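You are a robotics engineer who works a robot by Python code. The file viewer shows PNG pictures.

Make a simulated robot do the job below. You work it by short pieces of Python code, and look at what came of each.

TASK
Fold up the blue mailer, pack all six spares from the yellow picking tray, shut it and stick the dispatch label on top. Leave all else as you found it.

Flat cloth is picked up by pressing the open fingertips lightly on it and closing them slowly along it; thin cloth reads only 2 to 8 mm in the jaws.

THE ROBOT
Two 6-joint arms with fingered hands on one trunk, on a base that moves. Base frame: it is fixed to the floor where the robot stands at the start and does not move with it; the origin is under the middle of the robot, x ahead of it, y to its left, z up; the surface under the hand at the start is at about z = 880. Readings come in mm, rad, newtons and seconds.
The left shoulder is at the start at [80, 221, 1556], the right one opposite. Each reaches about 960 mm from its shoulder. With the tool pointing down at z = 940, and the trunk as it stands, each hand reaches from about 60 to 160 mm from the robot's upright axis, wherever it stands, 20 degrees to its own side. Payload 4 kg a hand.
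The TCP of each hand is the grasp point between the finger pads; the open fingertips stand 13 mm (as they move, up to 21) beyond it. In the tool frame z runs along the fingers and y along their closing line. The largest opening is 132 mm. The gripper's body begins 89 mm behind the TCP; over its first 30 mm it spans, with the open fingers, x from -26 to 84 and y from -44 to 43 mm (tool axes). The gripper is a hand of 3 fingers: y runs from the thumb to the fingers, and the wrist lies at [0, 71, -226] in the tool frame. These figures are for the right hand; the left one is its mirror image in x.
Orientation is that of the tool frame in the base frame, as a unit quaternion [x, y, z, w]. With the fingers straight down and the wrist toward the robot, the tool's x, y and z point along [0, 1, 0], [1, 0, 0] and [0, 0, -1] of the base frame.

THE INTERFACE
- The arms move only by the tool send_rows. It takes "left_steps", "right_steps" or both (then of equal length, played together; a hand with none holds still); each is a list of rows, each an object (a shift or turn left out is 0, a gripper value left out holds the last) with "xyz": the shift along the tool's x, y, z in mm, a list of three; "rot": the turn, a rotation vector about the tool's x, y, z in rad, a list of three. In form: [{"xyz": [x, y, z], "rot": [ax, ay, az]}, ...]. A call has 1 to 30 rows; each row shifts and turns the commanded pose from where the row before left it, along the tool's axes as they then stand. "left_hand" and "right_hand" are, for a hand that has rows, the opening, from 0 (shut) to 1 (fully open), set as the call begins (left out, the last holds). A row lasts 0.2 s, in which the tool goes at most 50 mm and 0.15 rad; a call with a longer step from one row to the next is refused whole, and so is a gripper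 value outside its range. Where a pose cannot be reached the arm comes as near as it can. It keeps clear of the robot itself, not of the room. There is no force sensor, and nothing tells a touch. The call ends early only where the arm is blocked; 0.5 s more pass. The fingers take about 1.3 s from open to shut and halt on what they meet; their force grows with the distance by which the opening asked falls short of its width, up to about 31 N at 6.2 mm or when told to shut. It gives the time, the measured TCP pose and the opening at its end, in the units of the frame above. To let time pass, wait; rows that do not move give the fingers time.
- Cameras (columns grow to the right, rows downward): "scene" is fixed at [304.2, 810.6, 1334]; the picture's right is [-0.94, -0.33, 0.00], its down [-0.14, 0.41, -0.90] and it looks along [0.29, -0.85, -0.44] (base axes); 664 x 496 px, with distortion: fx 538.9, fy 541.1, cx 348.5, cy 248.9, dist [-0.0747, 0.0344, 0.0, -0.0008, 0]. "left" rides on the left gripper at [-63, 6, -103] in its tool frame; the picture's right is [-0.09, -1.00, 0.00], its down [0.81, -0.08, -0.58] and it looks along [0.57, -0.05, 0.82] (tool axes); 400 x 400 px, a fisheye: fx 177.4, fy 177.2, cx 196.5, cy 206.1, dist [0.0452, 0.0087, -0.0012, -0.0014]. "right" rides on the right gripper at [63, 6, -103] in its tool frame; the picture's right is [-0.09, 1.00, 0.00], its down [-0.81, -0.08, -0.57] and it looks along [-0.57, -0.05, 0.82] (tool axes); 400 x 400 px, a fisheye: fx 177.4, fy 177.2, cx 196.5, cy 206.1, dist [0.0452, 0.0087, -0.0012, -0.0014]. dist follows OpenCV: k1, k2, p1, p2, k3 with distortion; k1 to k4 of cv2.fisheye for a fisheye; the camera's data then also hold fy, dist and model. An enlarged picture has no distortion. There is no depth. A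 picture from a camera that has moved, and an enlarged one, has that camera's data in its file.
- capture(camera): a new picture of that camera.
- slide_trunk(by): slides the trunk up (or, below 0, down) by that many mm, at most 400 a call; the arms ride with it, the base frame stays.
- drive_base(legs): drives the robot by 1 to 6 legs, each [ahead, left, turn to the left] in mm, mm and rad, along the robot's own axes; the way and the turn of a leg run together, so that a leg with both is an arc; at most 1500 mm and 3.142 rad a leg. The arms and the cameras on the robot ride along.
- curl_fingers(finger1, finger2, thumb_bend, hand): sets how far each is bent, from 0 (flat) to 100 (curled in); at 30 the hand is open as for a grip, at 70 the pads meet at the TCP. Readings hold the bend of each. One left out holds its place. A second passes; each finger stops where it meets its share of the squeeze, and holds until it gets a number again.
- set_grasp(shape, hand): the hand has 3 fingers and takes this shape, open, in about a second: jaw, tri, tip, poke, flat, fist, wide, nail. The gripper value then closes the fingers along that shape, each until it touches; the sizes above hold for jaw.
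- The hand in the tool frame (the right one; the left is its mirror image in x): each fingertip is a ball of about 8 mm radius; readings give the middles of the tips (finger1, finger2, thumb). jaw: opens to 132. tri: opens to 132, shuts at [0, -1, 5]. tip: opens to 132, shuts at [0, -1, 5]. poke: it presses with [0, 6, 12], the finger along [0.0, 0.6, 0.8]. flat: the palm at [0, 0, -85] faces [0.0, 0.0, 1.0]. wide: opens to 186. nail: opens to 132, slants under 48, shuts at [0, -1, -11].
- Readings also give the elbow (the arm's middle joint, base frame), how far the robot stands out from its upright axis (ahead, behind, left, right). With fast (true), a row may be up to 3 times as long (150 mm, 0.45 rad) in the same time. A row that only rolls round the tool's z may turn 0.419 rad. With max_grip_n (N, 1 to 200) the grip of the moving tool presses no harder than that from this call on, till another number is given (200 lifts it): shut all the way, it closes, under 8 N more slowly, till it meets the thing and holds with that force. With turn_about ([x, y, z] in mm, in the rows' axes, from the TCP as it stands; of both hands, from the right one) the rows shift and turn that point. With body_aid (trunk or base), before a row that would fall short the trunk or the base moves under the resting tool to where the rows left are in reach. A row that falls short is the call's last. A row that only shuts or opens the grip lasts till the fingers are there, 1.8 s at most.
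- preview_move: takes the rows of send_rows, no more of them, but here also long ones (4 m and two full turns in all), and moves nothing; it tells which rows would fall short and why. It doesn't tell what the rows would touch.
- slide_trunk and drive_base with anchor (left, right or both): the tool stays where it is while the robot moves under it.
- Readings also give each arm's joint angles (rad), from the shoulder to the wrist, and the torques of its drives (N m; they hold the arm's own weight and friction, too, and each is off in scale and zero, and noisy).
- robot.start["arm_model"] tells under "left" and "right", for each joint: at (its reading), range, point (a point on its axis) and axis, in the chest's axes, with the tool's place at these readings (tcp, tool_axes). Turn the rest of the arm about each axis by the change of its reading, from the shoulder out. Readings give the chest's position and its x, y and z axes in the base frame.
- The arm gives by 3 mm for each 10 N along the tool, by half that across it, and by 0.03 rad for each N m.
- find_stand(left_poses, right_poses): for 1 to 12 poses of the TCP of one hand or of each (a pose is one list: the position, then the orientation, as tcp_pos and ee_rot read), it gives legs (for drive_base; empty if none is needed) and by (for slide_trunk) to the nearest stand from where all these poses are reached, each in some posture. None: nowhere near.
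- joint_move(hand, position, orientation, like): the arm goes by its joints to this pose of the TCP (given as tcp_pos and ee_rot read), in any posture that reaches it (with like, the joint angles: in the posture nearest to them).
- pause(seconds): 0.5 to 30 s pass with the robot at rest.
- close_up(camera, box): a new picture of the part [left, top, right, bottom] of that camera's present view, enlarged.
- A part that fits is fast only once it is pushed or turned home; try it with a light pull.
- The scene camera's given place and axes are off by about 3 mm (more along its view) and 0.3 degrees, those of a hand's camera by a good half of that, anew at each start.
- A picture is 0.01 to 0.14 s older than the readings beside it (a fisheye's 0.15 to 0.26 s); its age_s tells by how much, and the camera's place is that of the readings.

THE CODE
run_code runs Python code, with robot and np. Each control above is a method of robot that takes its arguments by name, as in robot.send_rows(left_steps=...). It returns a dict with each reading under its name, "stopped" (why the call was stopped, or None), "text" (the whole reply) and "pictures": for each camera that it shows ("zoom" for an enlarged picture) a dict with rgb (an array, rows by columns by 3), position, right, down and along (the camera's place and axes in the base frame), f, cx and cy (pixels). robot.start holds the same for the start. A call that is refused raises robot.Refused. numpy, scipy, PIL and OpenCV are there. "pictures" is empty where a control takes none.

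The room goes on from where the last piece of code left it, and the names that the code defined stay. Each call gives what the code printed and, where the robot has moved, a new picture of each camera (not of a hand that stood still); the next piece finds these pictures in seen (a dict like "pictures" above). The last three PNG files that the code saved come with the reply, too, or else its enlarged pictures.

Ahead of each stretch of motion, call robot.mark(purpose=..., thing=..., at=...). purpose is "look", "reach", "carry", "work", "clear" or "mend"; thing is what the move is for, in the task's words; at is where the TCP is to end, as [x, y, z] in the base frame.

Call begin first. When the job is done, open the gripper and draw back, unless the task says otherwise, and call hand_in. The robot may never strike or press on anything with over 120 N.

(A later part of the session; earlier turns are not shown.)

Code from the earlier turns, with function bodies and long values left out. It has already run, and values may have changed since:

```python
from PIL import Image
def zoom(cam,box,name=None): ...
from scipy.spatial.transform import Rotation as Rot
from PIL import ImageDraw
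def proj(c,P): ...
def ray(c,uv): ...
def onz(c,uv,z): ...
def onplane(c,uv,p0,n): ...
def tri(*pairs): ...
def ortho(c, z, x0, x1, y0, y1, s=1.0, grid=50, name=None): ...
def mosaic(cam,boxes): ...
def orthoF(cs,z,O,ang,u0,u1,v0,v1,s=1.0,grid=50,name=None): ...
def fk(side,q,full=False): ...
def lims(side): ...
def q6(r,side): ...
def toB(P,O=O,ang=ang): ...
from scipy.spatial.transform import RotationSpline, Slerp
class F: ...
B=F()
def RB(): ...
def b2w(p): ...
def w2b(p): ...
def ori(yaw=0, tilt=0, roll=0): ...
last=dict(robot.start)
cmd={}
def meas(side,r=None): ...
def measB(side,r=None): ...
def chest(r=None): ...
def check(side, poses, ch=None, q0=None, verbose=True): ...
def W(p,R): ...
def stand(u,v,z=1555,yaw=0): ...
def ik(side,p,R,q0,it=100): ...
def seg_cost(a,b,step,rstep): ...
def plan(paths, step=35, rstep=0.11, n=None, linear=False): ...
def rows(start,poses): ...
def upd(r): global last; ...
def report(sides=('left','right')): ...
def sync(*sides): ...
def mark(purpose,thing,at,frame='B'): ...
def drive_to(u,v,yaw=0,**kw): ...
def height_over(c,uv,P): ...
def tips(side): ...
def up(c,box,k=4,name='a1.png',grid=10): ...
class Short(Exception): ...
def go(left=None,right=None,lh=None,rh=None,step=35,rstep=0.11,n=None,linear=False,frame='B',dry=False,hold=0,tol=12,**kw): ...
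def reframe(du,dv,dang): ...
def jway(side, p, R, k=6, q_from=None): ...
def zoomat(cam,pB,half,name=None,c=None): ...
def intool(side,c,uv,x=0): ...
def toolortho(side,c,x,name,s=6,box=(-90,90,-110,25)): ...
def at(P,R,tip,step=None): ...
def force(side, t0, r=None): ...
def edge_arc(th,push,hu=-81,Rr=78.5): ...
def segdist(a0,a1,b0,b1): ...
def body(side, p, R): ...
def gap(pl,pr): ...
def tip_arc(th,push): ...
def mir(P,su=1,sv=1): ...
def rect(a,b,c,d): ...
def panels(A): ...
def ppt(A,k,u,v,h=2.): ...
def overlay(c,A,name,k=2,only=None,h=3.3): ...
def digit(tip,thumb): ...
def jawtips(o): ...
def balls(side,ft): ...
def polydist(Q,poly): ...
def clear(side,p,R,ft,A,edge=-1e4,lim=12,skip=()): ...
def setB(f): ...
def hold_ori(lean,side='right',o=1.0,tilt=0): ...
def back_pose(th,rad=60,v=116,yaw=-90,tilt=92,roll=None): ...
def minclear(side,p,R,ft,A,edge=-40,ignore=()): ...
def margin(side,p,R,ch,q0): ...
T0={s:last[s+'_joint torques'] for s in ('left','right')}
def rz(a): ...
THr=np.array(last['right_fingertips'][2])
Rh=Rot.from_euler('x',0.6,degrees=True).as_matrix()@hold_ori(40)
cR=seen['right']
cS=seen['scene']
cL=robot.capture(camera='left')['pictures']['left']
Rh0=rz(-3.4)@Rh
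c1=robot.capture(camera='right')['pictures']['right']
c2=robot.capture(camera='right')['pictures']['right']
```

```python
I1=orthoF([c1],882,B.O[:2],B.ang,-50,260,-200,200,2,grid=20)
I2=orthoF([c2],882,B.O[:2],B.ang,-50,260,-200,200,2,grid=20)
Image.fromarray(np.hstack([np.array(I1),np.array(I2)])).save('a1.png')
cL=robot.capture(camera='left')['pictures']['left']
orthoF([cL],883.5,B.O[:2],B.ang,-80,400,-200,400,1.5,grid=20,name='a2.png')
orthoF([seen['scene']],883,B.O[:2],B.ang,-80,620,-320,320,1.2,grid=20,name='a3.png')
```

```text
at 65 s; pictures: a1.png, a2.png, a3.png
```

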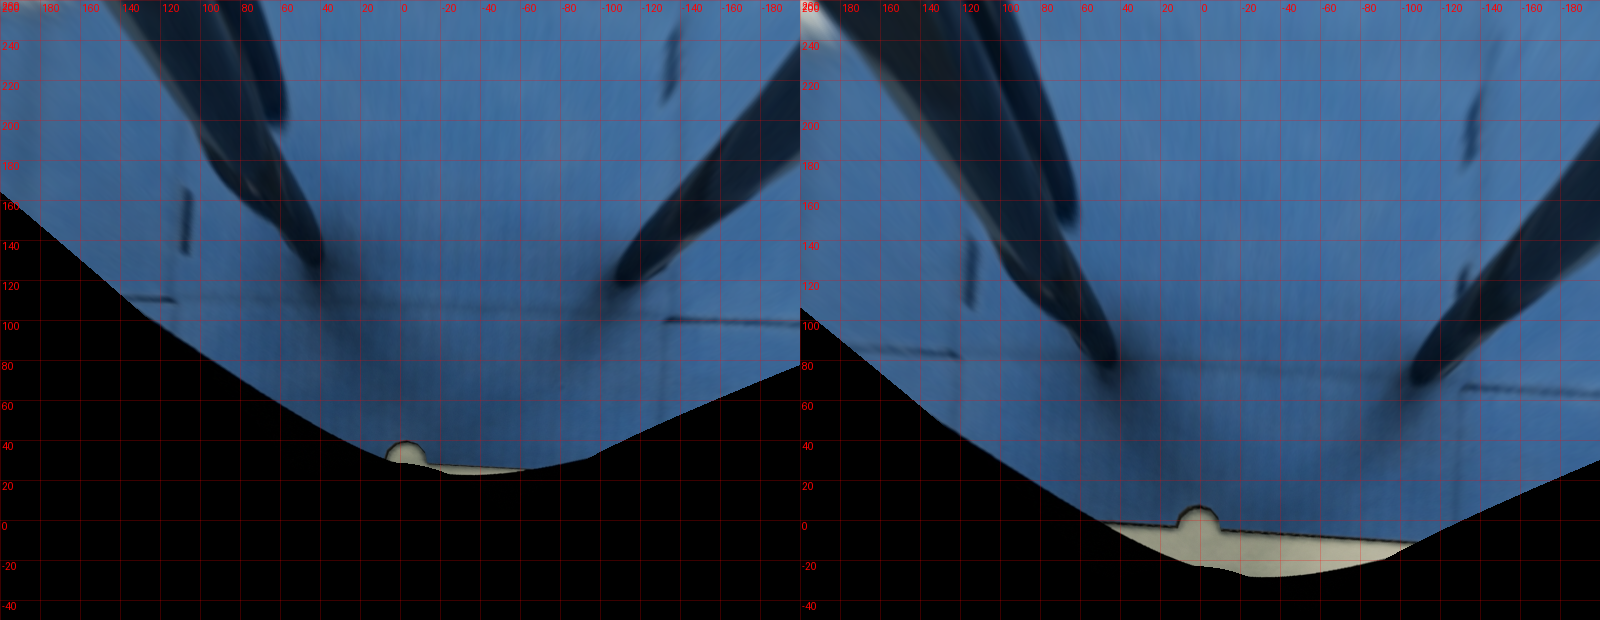

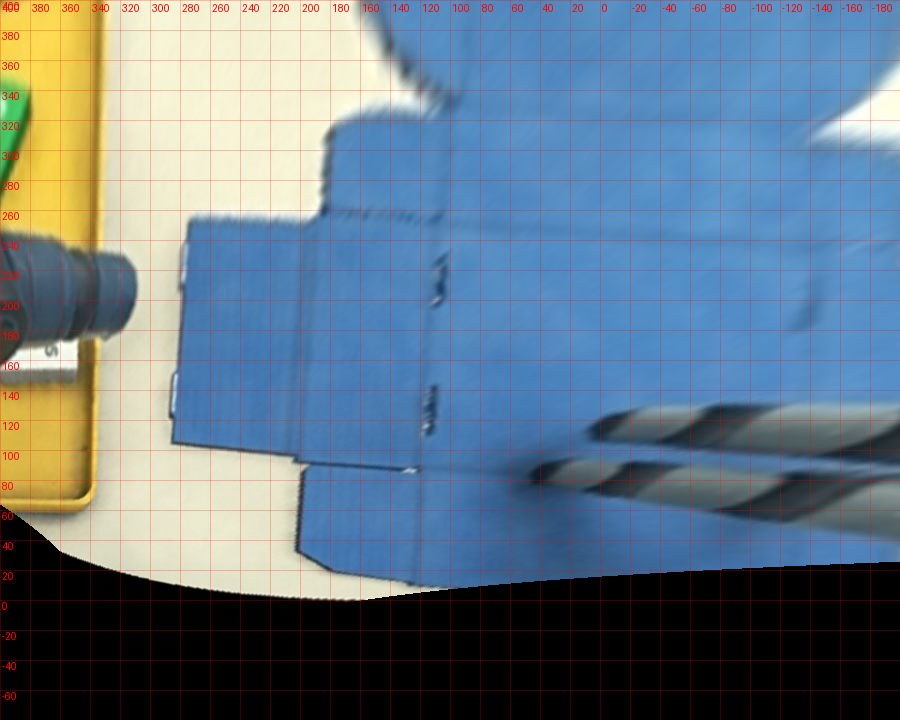

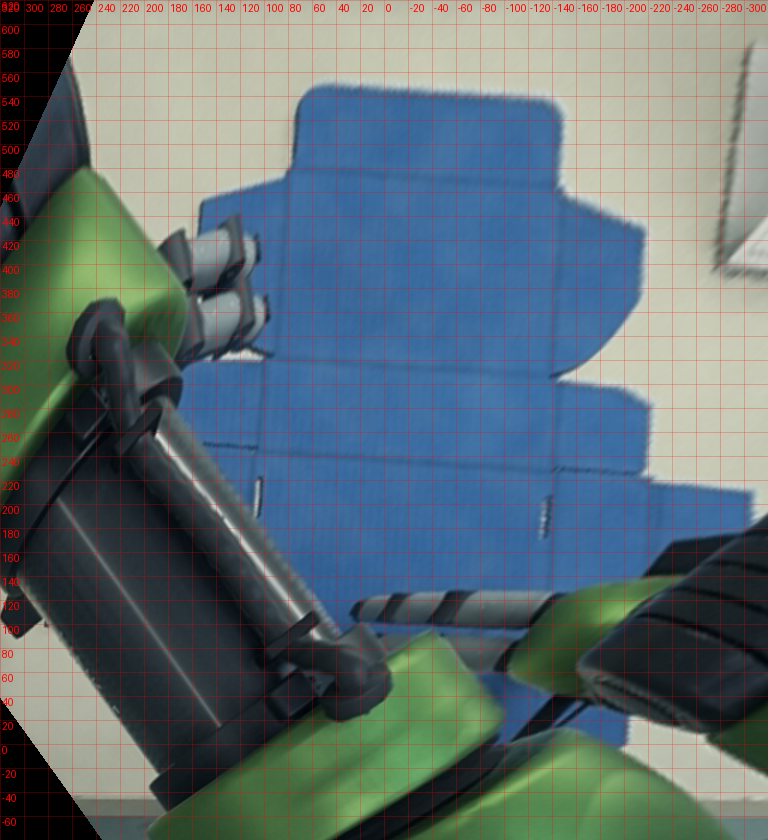

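```python
r=go(right=[at([0,-103,4],rz(-0.8)@Rh,THr,16)])
print(tips('right'),force('right',T0['right']))
c2=robot.capture(camera='right')['pictures']['right']
orthoF([c2],882,B.O[:2],B.ang,-120,200,-200,200,2,grid=20,name='a1.png')
```

```text
right margin 0.41 (joint 4, row 4) err 0.000 maxstep 0.04 end [-0.84, -0.0, 1.35, -0.86, -1.59, -0.3]
rows 5
  right B [  3.4 -28.6  17.2] err [ 0.2 -0.2  5.7] rot [-0.7 -0.3  0.1] grip 131.8 bend [30.0, 30.0, 29.0] t 66.5
[[   2.7   46.3    9.1]
 [  21.4   43.8   25.7]
 [   0.6 -104.8   10.1]] [ 5.  -0.8 14.5]
at 67 s; pictures: scene, right, a1.png
```

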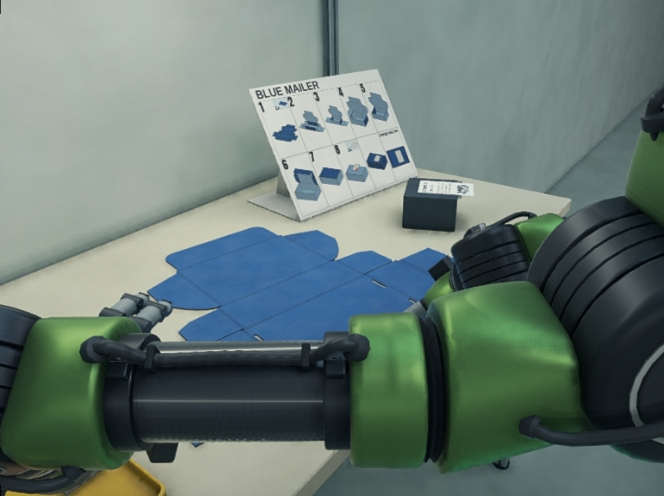

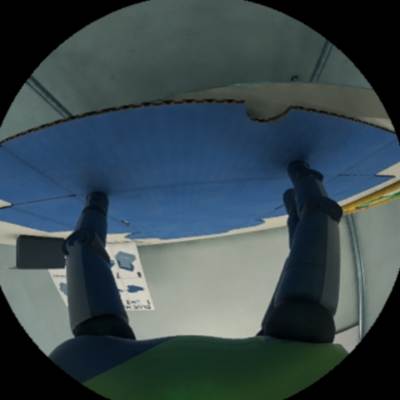

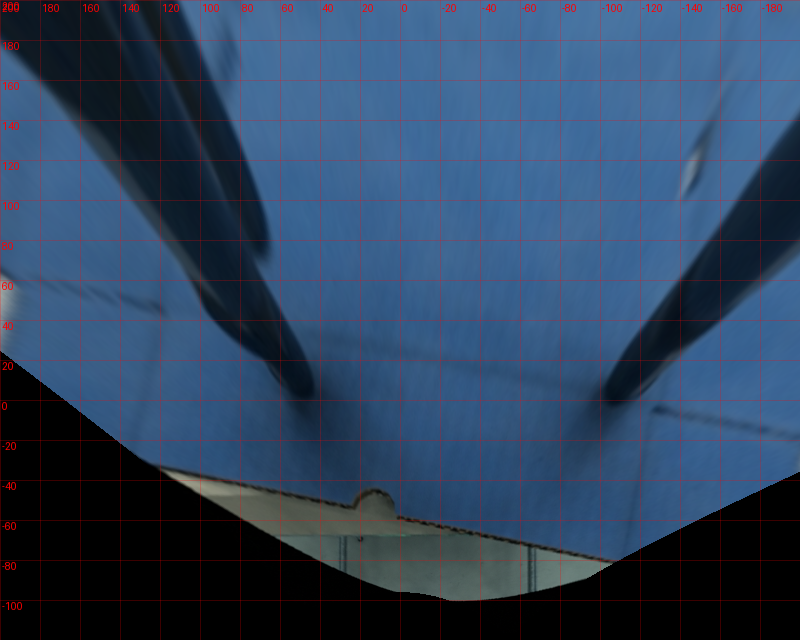

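```python
def blank(c,a,p): return np.array([*c,0])+rz(a)@np.array(p,float)
pp=blank((101.5,-17.6),-11.2,[-143,-100,2]);print(pp)
pr,Rr=measB('right')
Rp=ori(24,72)
tipoff=np.array([0,0,4.5])
pre=pp-Rp@tipoff-np.array([np.cos(np.radians(24)),np.sin(np.radians(24)),0])*42
Rm=Slerp([0,1],Rot.from_matrix([Rr,Rp]))
wr=[(pr+[-4,-3,28],Rm(0.04).as_matrix()),(pr+[-45,-30,62],Rm(0.4).as_matrix()),(pre+[-22,-8,52],Rm(0.85).as_matrix()),(pre+[-8,-3,8],Rp),(pp-Rp@tipoff,Rp,18)]
P=go(right=wr,dry=True)
Anow={}
Bsave=(B.O.copy(),B.ang);reframe(101.5,-17.6,-11.2);Bn=(B.O.copy(),B.ang)
for i,(p,R) in enumerate(P['right']):
    o=max(0.35,1-0.14*i)
    print(i,clear('right',w2b(p),RB().T@R,jawtips(o),{},-135,lim=15))
setB(Bsave)
Rq=ori(35.2,72)
check('right',[W(pp,Rp),W([-143,-105,2],Rq),W([-138,-105,-32],ori(35,60))])
```

```text
[-58.2 -87.9   2. ]
right margin 0.36 (joint 4, row 0) err 0.000 maxstep 0.14 end [-0.4, -0.47, 1.58, 0.03, -0.56, -0.05]
rows 16 every row is in reach
right fingertips at the last pose, as now bent (base frame): [[388.0, 160.0, 954.0], [391.0, 136.0, 954.0], [343.0, 142.0, 811.0]]
0 
1 
2 
3 
4 
5 
6 
7 
8 
9 
10 
11 
12 
13 
14 
15 th2-table:8
right margin 0.53 (joint 1, row 1) err 0.000 maxstep 0.78 end [-0.27, -0.56, 1.63, 0.17, -0.75, -0.46]
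at 67 s; pictures: scene
```

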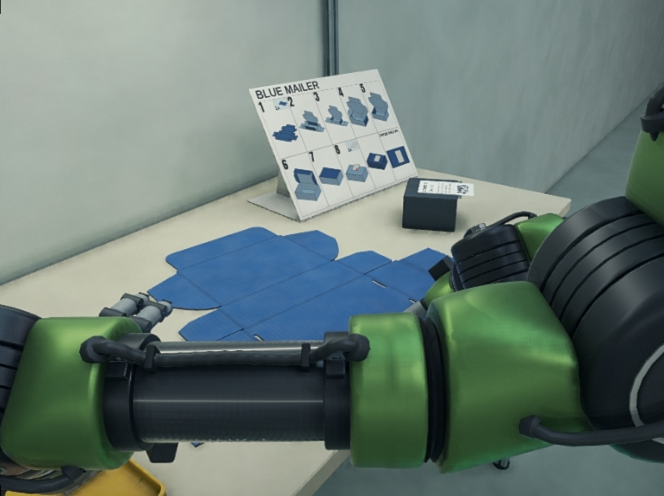

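```python
mark('reach','blue mailer: overhanging front wall',pp)
r=go(right=wr[:1])
r=go(right=wr[1:4],rh=0.35,rstep=0.13)
print(tips('right'),last['right_fingertips'])
```

```text
right margin 0.36 (joint 4, row 0) err 0.000 maxstep 0.00 end [-0.83, -0.05, 1.51, -0.84, -1.65, -0.34]
rows 1
  right B [ -2.3 -32.3  48.4] err [-1.7 -0.7  3.2] rot [-0.   0.1  0.3] grip 131.7 bend [30.0, 30.0, 29.0] t 67.3
right margin 0.37 (joint 4, row 0) err 0.000 maxstep 0.17 end [-0.4, -0.59, 1.67, 0.03, -0.52, -0.05]
rows 11
  right B [-110.9 -110.7   12.6] err [-2.4 -0.9  1.2] rot [ 0.2 -0.2  0. ] grip 46.1 bend [56.0, 56.0, 56.0] t 70.1
[[-103.5  -93.6   40.6]
 [ -92.3 -115.7   40.2]
 [-116.1 -113.   -19.5]] [[12.7, 30.8, 4.5], [-12.1, 30.9, 5.8], [0.0, -32.3, 4.3]]
at 70 s; pictures: scene, right
```

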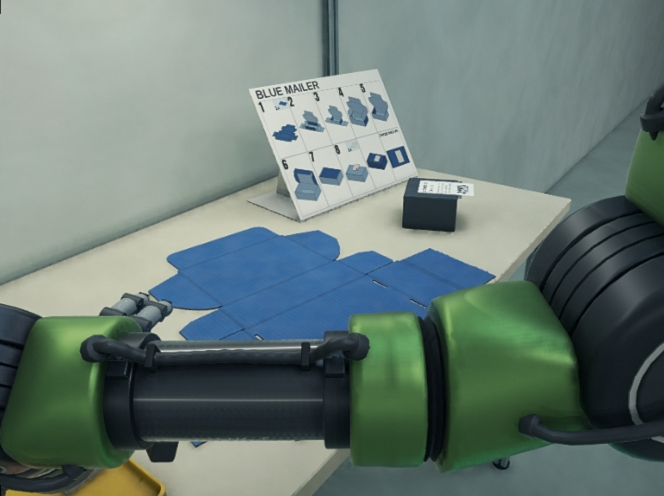

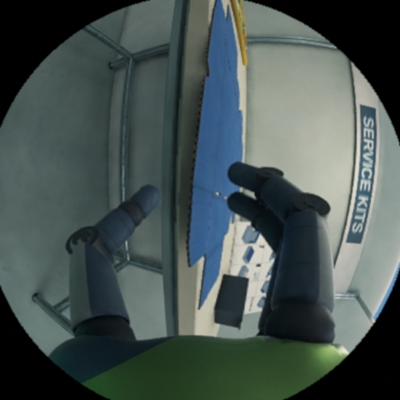

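```python
cR=seen['right']
zr=zoom('right',[140,110,280,290])
setB(Bn);overlay(zr,{},'a1.png',2);overlay(seen['scene'],{},'a2.png',2);setB(Bsave)
I=Image.open('a1.png');d=ImageDraw.Draw(I)
uv=(proj(zr,b2w([[-40,v,0] for v in range(-300,200,20)]))+.5)*2
d.line([tuple(x) for x in uv],fill='red');I.save('a1.png')
```

```text
at 70 s; pictures: a2.png, a1.png
```

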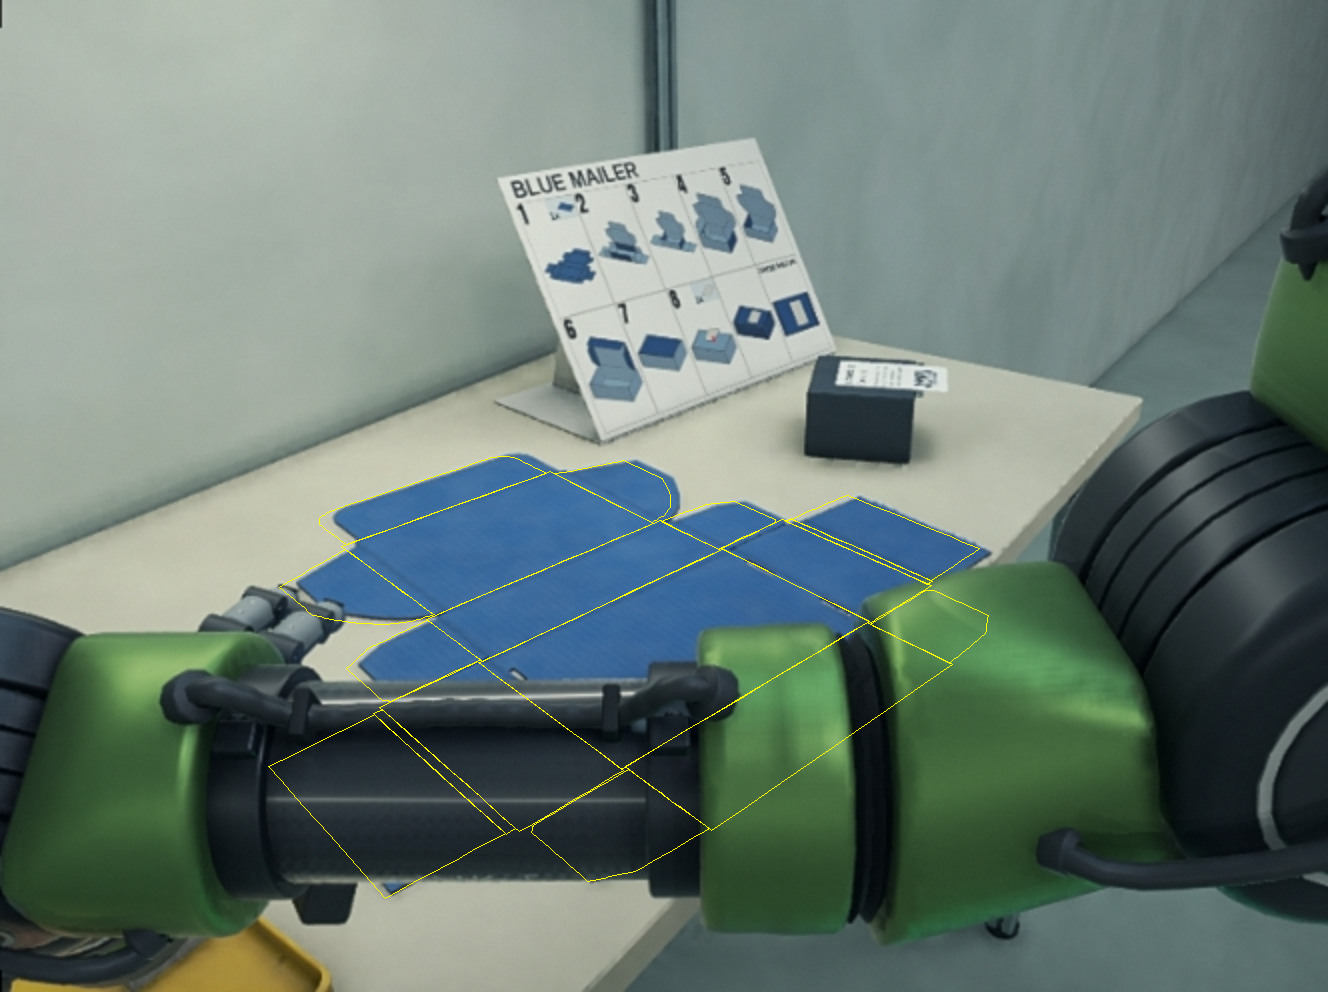

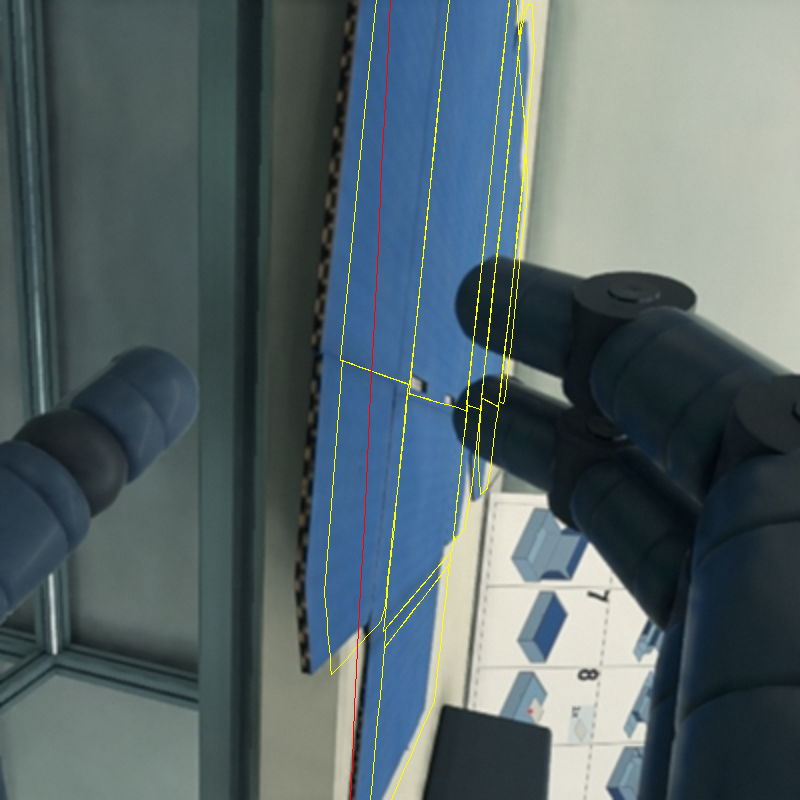

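```python
def uz_line(c,uv):
    o=w2b(c['position']);d=ray(c,uv)[0]@RB();return o[[0,2]],d[[0,2]]
def isect(l1,l2):
    t=np.linalg.solve(np.c_[l1[1],-l2[1]],l2[0]-l1[0]);return l1[0]+l1[1]*t[0]
o2=w2b(c2['position']);print(o2,w2b(zr['position']))
lb2=(o2[[0,2]],np.array([-67.5,2])-o2[[0,2]])
for uv in ([136,20],[131,380]):
    print('bottom edge',isect(lb2,uz_line(zr,uv)))
for nm,uv in (('top edge',[168,370]),('bevel',[163,370])):
    o,d=uz_line(zr,uv);print(nm,[o+d*(u-o[0])/d[0] for u in (-40,-44)])
for z in (883.3,881.5,880): print(z,w2b(onz(zr,[[180,2],[161,176],[152,297],[156,336],[184,311]],z)).round(0).tolist())
print([blank((101.5,-17.6),-11.2,[*p,0]).round(0).tolist() for p in ((-160,-123),(-154,-177),(-141,-201),(-83,-206))])
```

```text
[-109.7  -16.2   54.8] [-223.5  -90.8   49.6]
bottom edge [-40.6 -31.6]
bottom edge [-41.7 -30.4]
top edge [array([-40. ,  -5.4]), array([-44. ,  -4.2])]
bevel [array([-40. ,  -8.8]), array([-44. ,  -7.5])]
883.3 [[-75.0, -34.0, 3.0], [-91.0, -105.0, 3.0], [-98.0, -156.0, 3.0], [-91.0, -178.0, 3.0], [-41.0, -190.0, 3.0]]
881.5 [[-69.0, -32.0, 2.0], [-86.0, -105.0, 2.0], [-93.0, -158.0, 2.0], [-85.0, -182.0, 2.0], [-34.0, -194.0, 2.0]]
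880 [[-65.0, -30.0, 0.0], [-82.0, -106.0, 0.0], [-89.0, -160.0, 0.0], [-81.0, -184.0, 0.0], [-28.0, -197.0, 0.0]]
[[-79.0, -107.0, 0.0], [-84.0, -161.0, 0.0], [-76.0, -187.0, 0.0], [-20.0, -204.0, 0.0]]
at 70 s; pictures: none, as the robot has not moved
```

```python
sync('right')
pp=np.array([-59,-88,0.])
r=go(right=[(pp-Rp@tipoff-[18,8,-1],Rp,20),(pp-Rp@tipoff,Rp,12)])
r=go(right=[(pp-Rp@tipoff,Rp)],rh=0.0,max_grip_n=25)
print(tips('right'),last['right_fingertips'])
T0['right']=last['right_joint torques']
```

```text
right margin 0.60 (joint 1, row 0) err 0.000 maxstep 0.04 end [-0.41, -0.46, 1.58, 0.02, -0.55, -0.04]
rows 4
  right B [-62.6 -87.9   2.3] err [0.3 1.8 0.9] rot [0.1 0.  0.2] grip 46.1 bend [56.0, 56.0, 56.0] t 71.4
right margin 0.69 (joint 1, row 0) err 0.000 maxstep 0.00 end [-0.4, -0.46, 1.58, 0.02, -0.55, -0.04]
rows 1
  right B [-61.4 -88.2   2.9] err [1.5 1.5 1.5] rot [ 0.2 -0.2  0.2] grip 0.2 bend [71.0, 70.0, 69.0] t 73.9
[[-60.2 -74.6   7.7]
 [-49.9 -96.5   8.6]
 [-61.1 -88.3  -6.7]] [[11.9, 6.6, 4.9], [-12.3, 7.6, 5.1], [-0.2, -9.1, 3.2]]
at 74 s; pictures: scene, right
```

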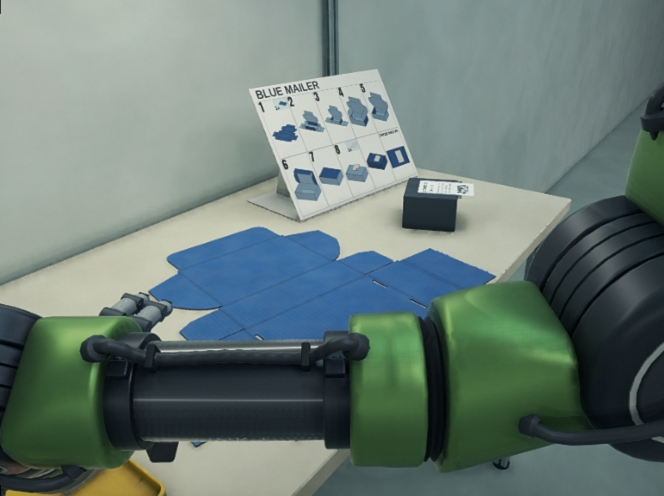

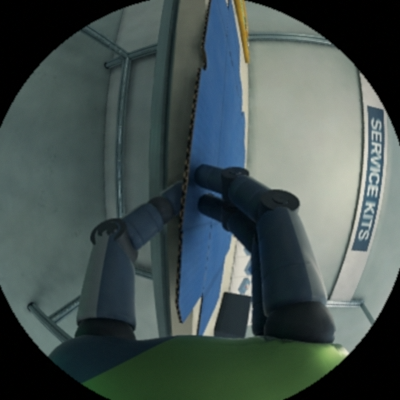

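```python
mark('carry','blue mailer: to the table edge',[-148,-103,2])
Rq=ori(35.2,72)
r=go(right=[at([-145.5,-101,1],Rq,tipoff,14)],hold=1)
print(tips('right'),force('right',T0['right']))
cS=robot.capture(camera='scene')['pictures']['scene'];cL=robot.capture(camera='left')['pictures']['left']
orthoF([cS],882,B.O[:2],B.ang,-180,420,-320,320,1.2,grid=20,name='a1.png')
orthoF([cL],882.5,B.O[:2],B.ang,-80,400,-200,400,1.5,grid=20,name='a2.png')
```

```text
right margin 0.51 (joint 1, row 6) err 0.000 maxstep 0.14 end [-0.19, -0.64, 1.65, 0.45, -0.54, -0.76]
rows 8
  right B [-148.7 -103.9    3.1] err [ 0.3 -0.4  0.7] rot [-0.1 -0.2 -0.4] grip 0.9 bend [71.0, 71.0, 69.0] t 76.0
[[-150.   -90.3    7.8]
 [-136.9 -110.3    7.5]
 [-148.3 -103.7   -6.4]] [ 4.3 -0.3 -3.7]
at 76 s; pictures: scene, right, a1.png, a2.png
```

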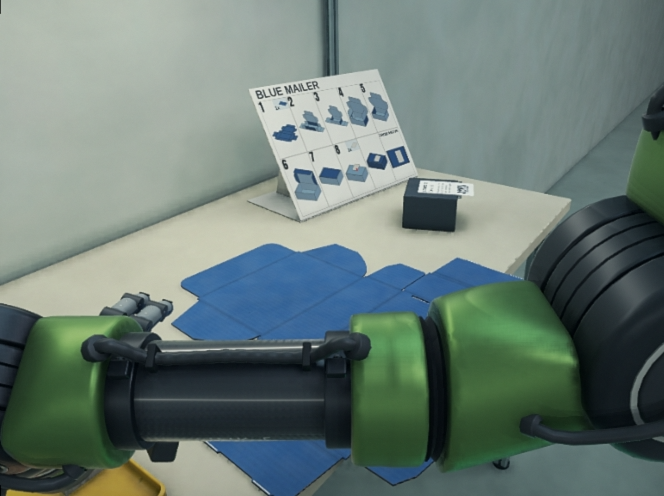

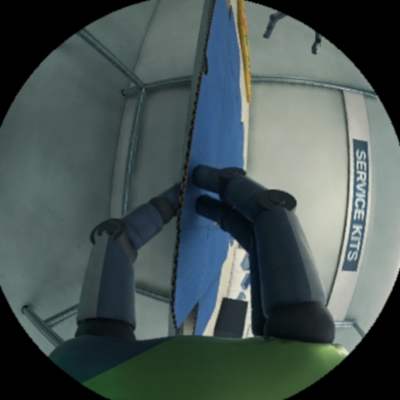

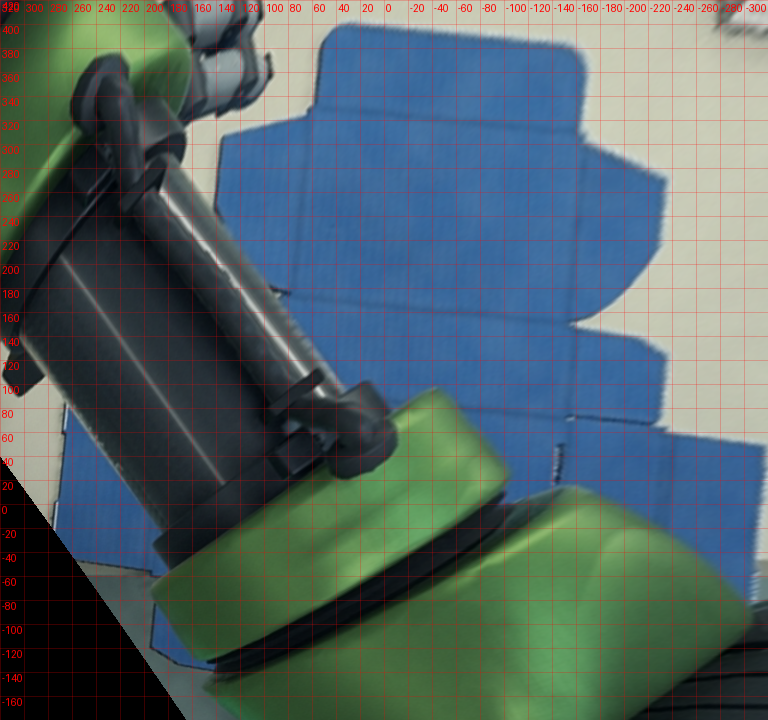

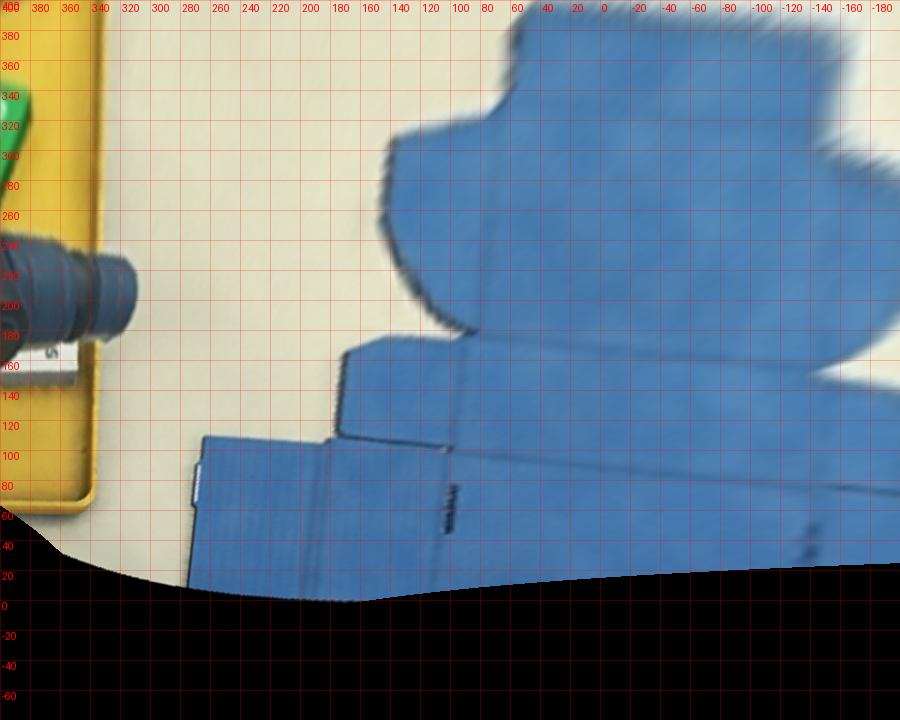

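```python
r=go(right=[at([-145,-118,1],ori(41.5,72),tipoff,6)],rstep=0.04,hold=1)
print(tips('right'),force('right',T0['right']))
cS=robot.capture(camera='scene')['pictures']['scene'];cL=robot.capture(camera='left')['pictures']['left']
orthoF([cS],882,B.O[:2],B.ang,-180,420,-340,320,1.2,grid=20,name='a1.png')
orthoF([cL],882.5,B.O[:2],B.ang,-80,400,-200,400,1.5,grid=20,name='a2.png')
```

```text
right margin 0.52 (joint 1, row 0) err 0.000 maxstep 0.19 end [0.22, -0.61, 1.64, 0.64, -0.8, -1.35]
rows 4
  right B [-147.3 -120.5    2.1] err [ 0.9  0.3 -0.3] rot [-0.1 -0.3  0.2] grip 0.6 bend [71.0, 71.0, 69.0] t 77.2
[[-150.2 -107.2    6.8]
 [-134.7 -125.5    6.5]
 [-146.9 -120.3   -7.4]] [ 4.9  3.2 -5.3]
at 77 s; pictures: scene, right, a1.png, a2.png
```

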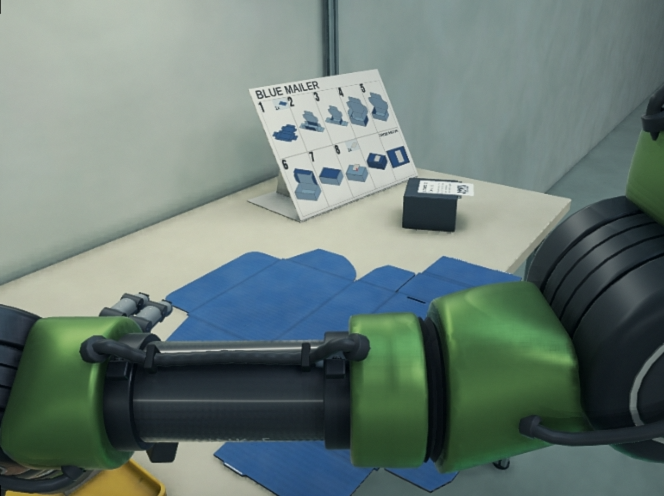

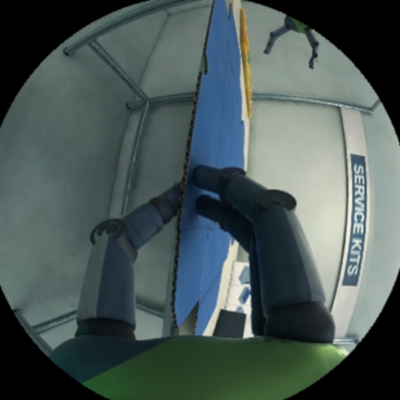

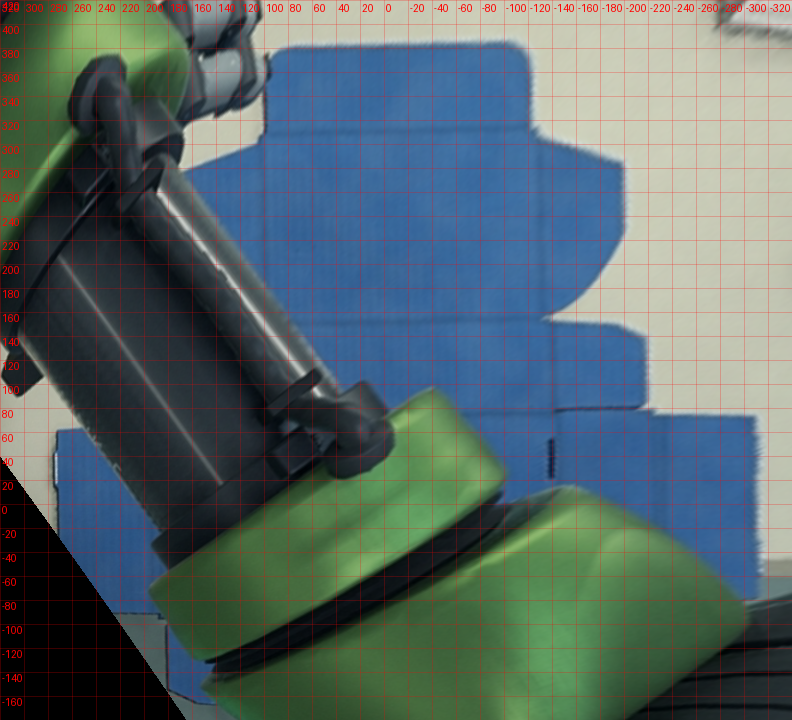

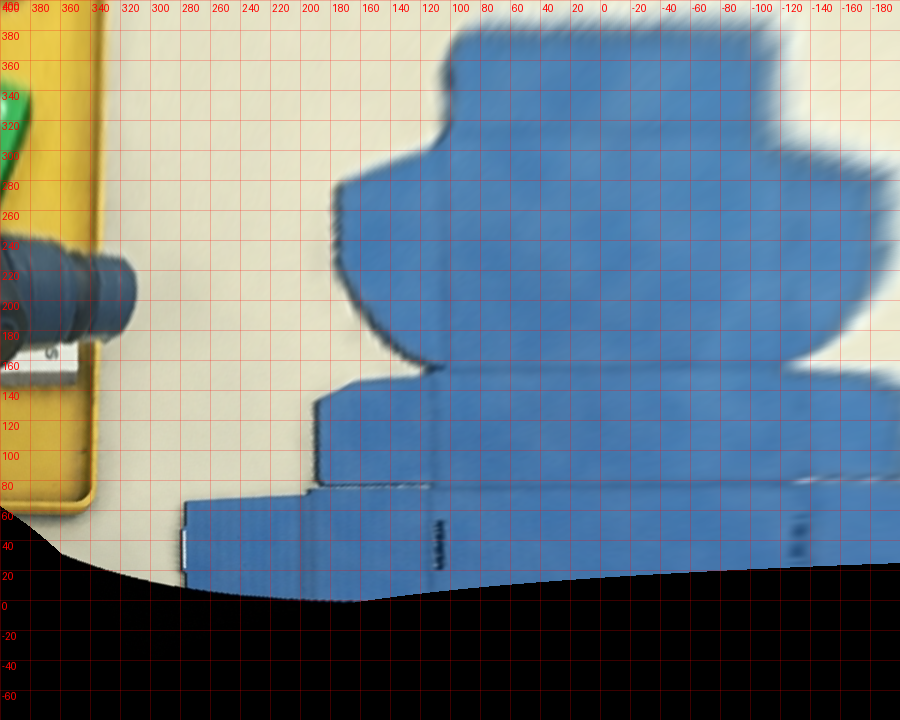

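```python
reframe(-3.5,-13.5,0.7);EDGE=-37.5
sync('left')
def about(p,R,h,ax,deg):
    Q=Rot.from_rotvec(np.radians(deg)*np.array(ax,float)).as_matrix();h=np.array(h,float)
    return h+Q@(p-h),Q@R
pc,Rc=w2b(cmd['right'][0]),RB().T@cmd['right'][1]
wr=[about(pc,Rc,[EDGE,0,0],[0,-1,0],a)+(9,) for a in (7,14,21)]
FL=last['left_fingertips'];THl=np.array(FL[2])
wl=[at([125,290,60],ori(-70,80,15),THl),at([132,245,42],ori(-76,88,18),THl)]
P=go(left=wl,right=wr,dry=True)
for a in (12,16,20): print(clear('left',*wl[-1],FL,{'base':a,'pivot':EDGE},EDGE,lim=25))
```

```text
left margin 0.60 (joint 4, row 0) err 0.000 maxstep 0.15 end [0.51, 0.32, 0.89, 0.91, -1.33, -2.25]
right margin 0.56 (joint 1, row 0) err 0.000 maxstep 0.25 end [0.36, -0.46, 1.17, 1.5, -0.61, -2.43]
rows 5 right hand would fall short: row 4, 5 (row 4: the arm would meet the robot's body; short by 7.0 mm and 0.07 rad; no clear posture reaches the last pose from here; it does with the base 100.0 mm ahead and 0.0 to the left; it does with the tool turned by [-0.105, 0.227, -0.07] rad about the base axes; with body_aid the robot looks for a place from which the rows are in reach)
left fingertips at the last pose, as now bent (base frame): [[582.0, 397.0, 1043.0], [605.0, 397.0, 1050.0], [633.0, 403.0, 924.0]]
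right fingertips at the last pose, as now bent (base frame): [[278.0, 151.0, 848.0], [288.0, 129.0, 852.0], [282.0, 136.0, 835.0]]
at 77 s; pictures: scene
```

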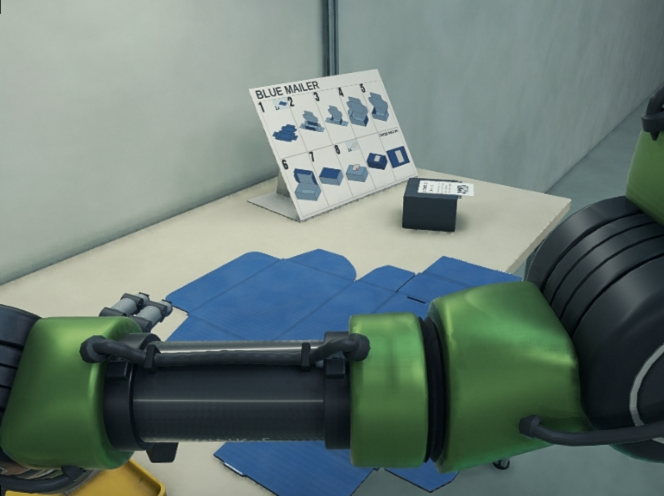

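```python
wr=[]
for a in (7,14,20):
    p,R=about(pc,Rc,[EDGE,0,0],[0,-1,0],a)
    tip=p+R@tipoff
    R2=R@Rot.from_rotvec([np.radians(a*0.55),0,0]).as_matrix()
    wr.append(at(tip,R2,tipoff,9));print(tip,np.degrees(np.arccos(-R2[2,2])))
P=go(left=wl,right=wr,dry=True)
```

```text
[-142.1 -102.8  -11.8] 73.51425788977997
[-139.9 -102.8  -24.5] 75.18137622966785
[-136.8 -102.8  -35.1] 76.75435700215796
left margin 0.60 (joint 4, row 0) err 0.000 maxstep 0.15 end [0.51, 0.32, 0.89, 0.91, -1.33, -2.25]
right margin 0.55 (joint 1, row 0) err 0.000 maxstep 0.10 end [0.02, -0.56, 1.41, 0.86, -0.35, -1.54]
rows 5 every row is in reach
left fingertips at the last pose, as now bent (base frame): [[582.0, 397.0, 1043.0], [605.0, 397.0, 1050.0], [633.0, 403.0, 924.0]]
right fingertips at the last pose, as now bent (base frame): [[279.0, 152.0, 849.0], [289.0, 130.0, 853.0], [280.0, 136.0, 837.0]]
at 77 s; pictures: scene
```

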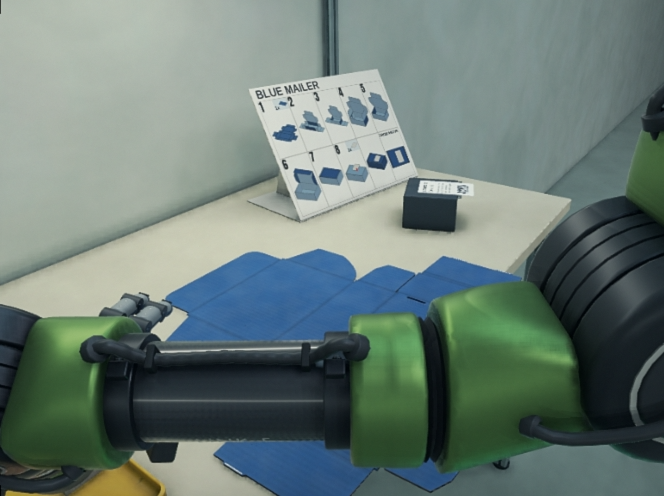

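```python
mark('work','blue mailer: tip it to get under the back wall',[-140,-106,-34])
r=go(left=wl,right=wr,hold=1)
print(tips('right'),tips('left'))
```

```text
left margin 0.60 (joint 4, row 0) err 0.000 maxstep 0.15 end [0.51, 0.32, 0.89, 0.91, -1.33, -2.25]
right margin 0.55 (joint 1, row 0) err 0.000 maxstep 0.10 end [0.02, -0.56, 1.41, 0.86, -0.35, -1.54]
rows 6
  left B [111.3 241.5 104.5] err [-0.6  0.2  0.6] rot [-0.1 -0.2 -0.1] grip 113.1 bend [36.0, 36.0, 36.0] t 78.7
  right B [-138.7 -103.7  -31.8] err [1.6 1.6 2.2] rot [ 0.4 -0.3 -0. ] grip 0.5 bend [71.0, 71.0, 69.0] t 78.7
[[-142.2  -90.5  -29.7]
 [-127.6 -108.5  -24.4]
 [-136.1 -104.7  -41.5]] [[ 83.1 226.  160.8]
 [105.2 231.2 169.1]
 [131.5 245.1  42.6]]
at 79 s; pictures: scene, right, left
```

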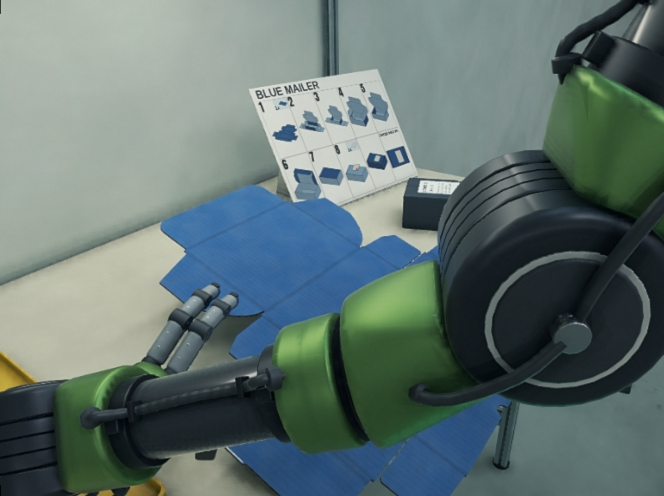

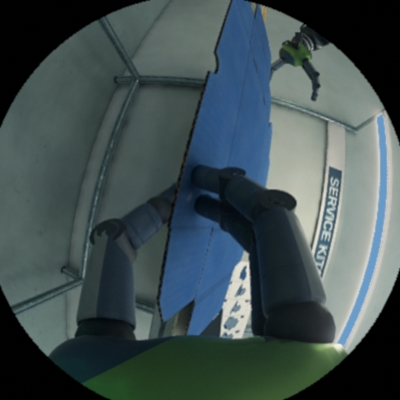

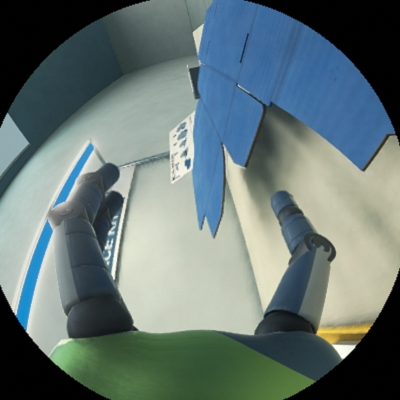

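```python
from scipy.optimize import least_squares
cL=seen['left'];cS=seen['scene']
A={'base':17,'pivot':EDGE,'back':-2,'lid':-1}
overlay(cL,A,'a1.png',3);overlay(cS,A,'a2.png',2)
```

```text
at 79 s; pictures: a1.png, a2.png
```

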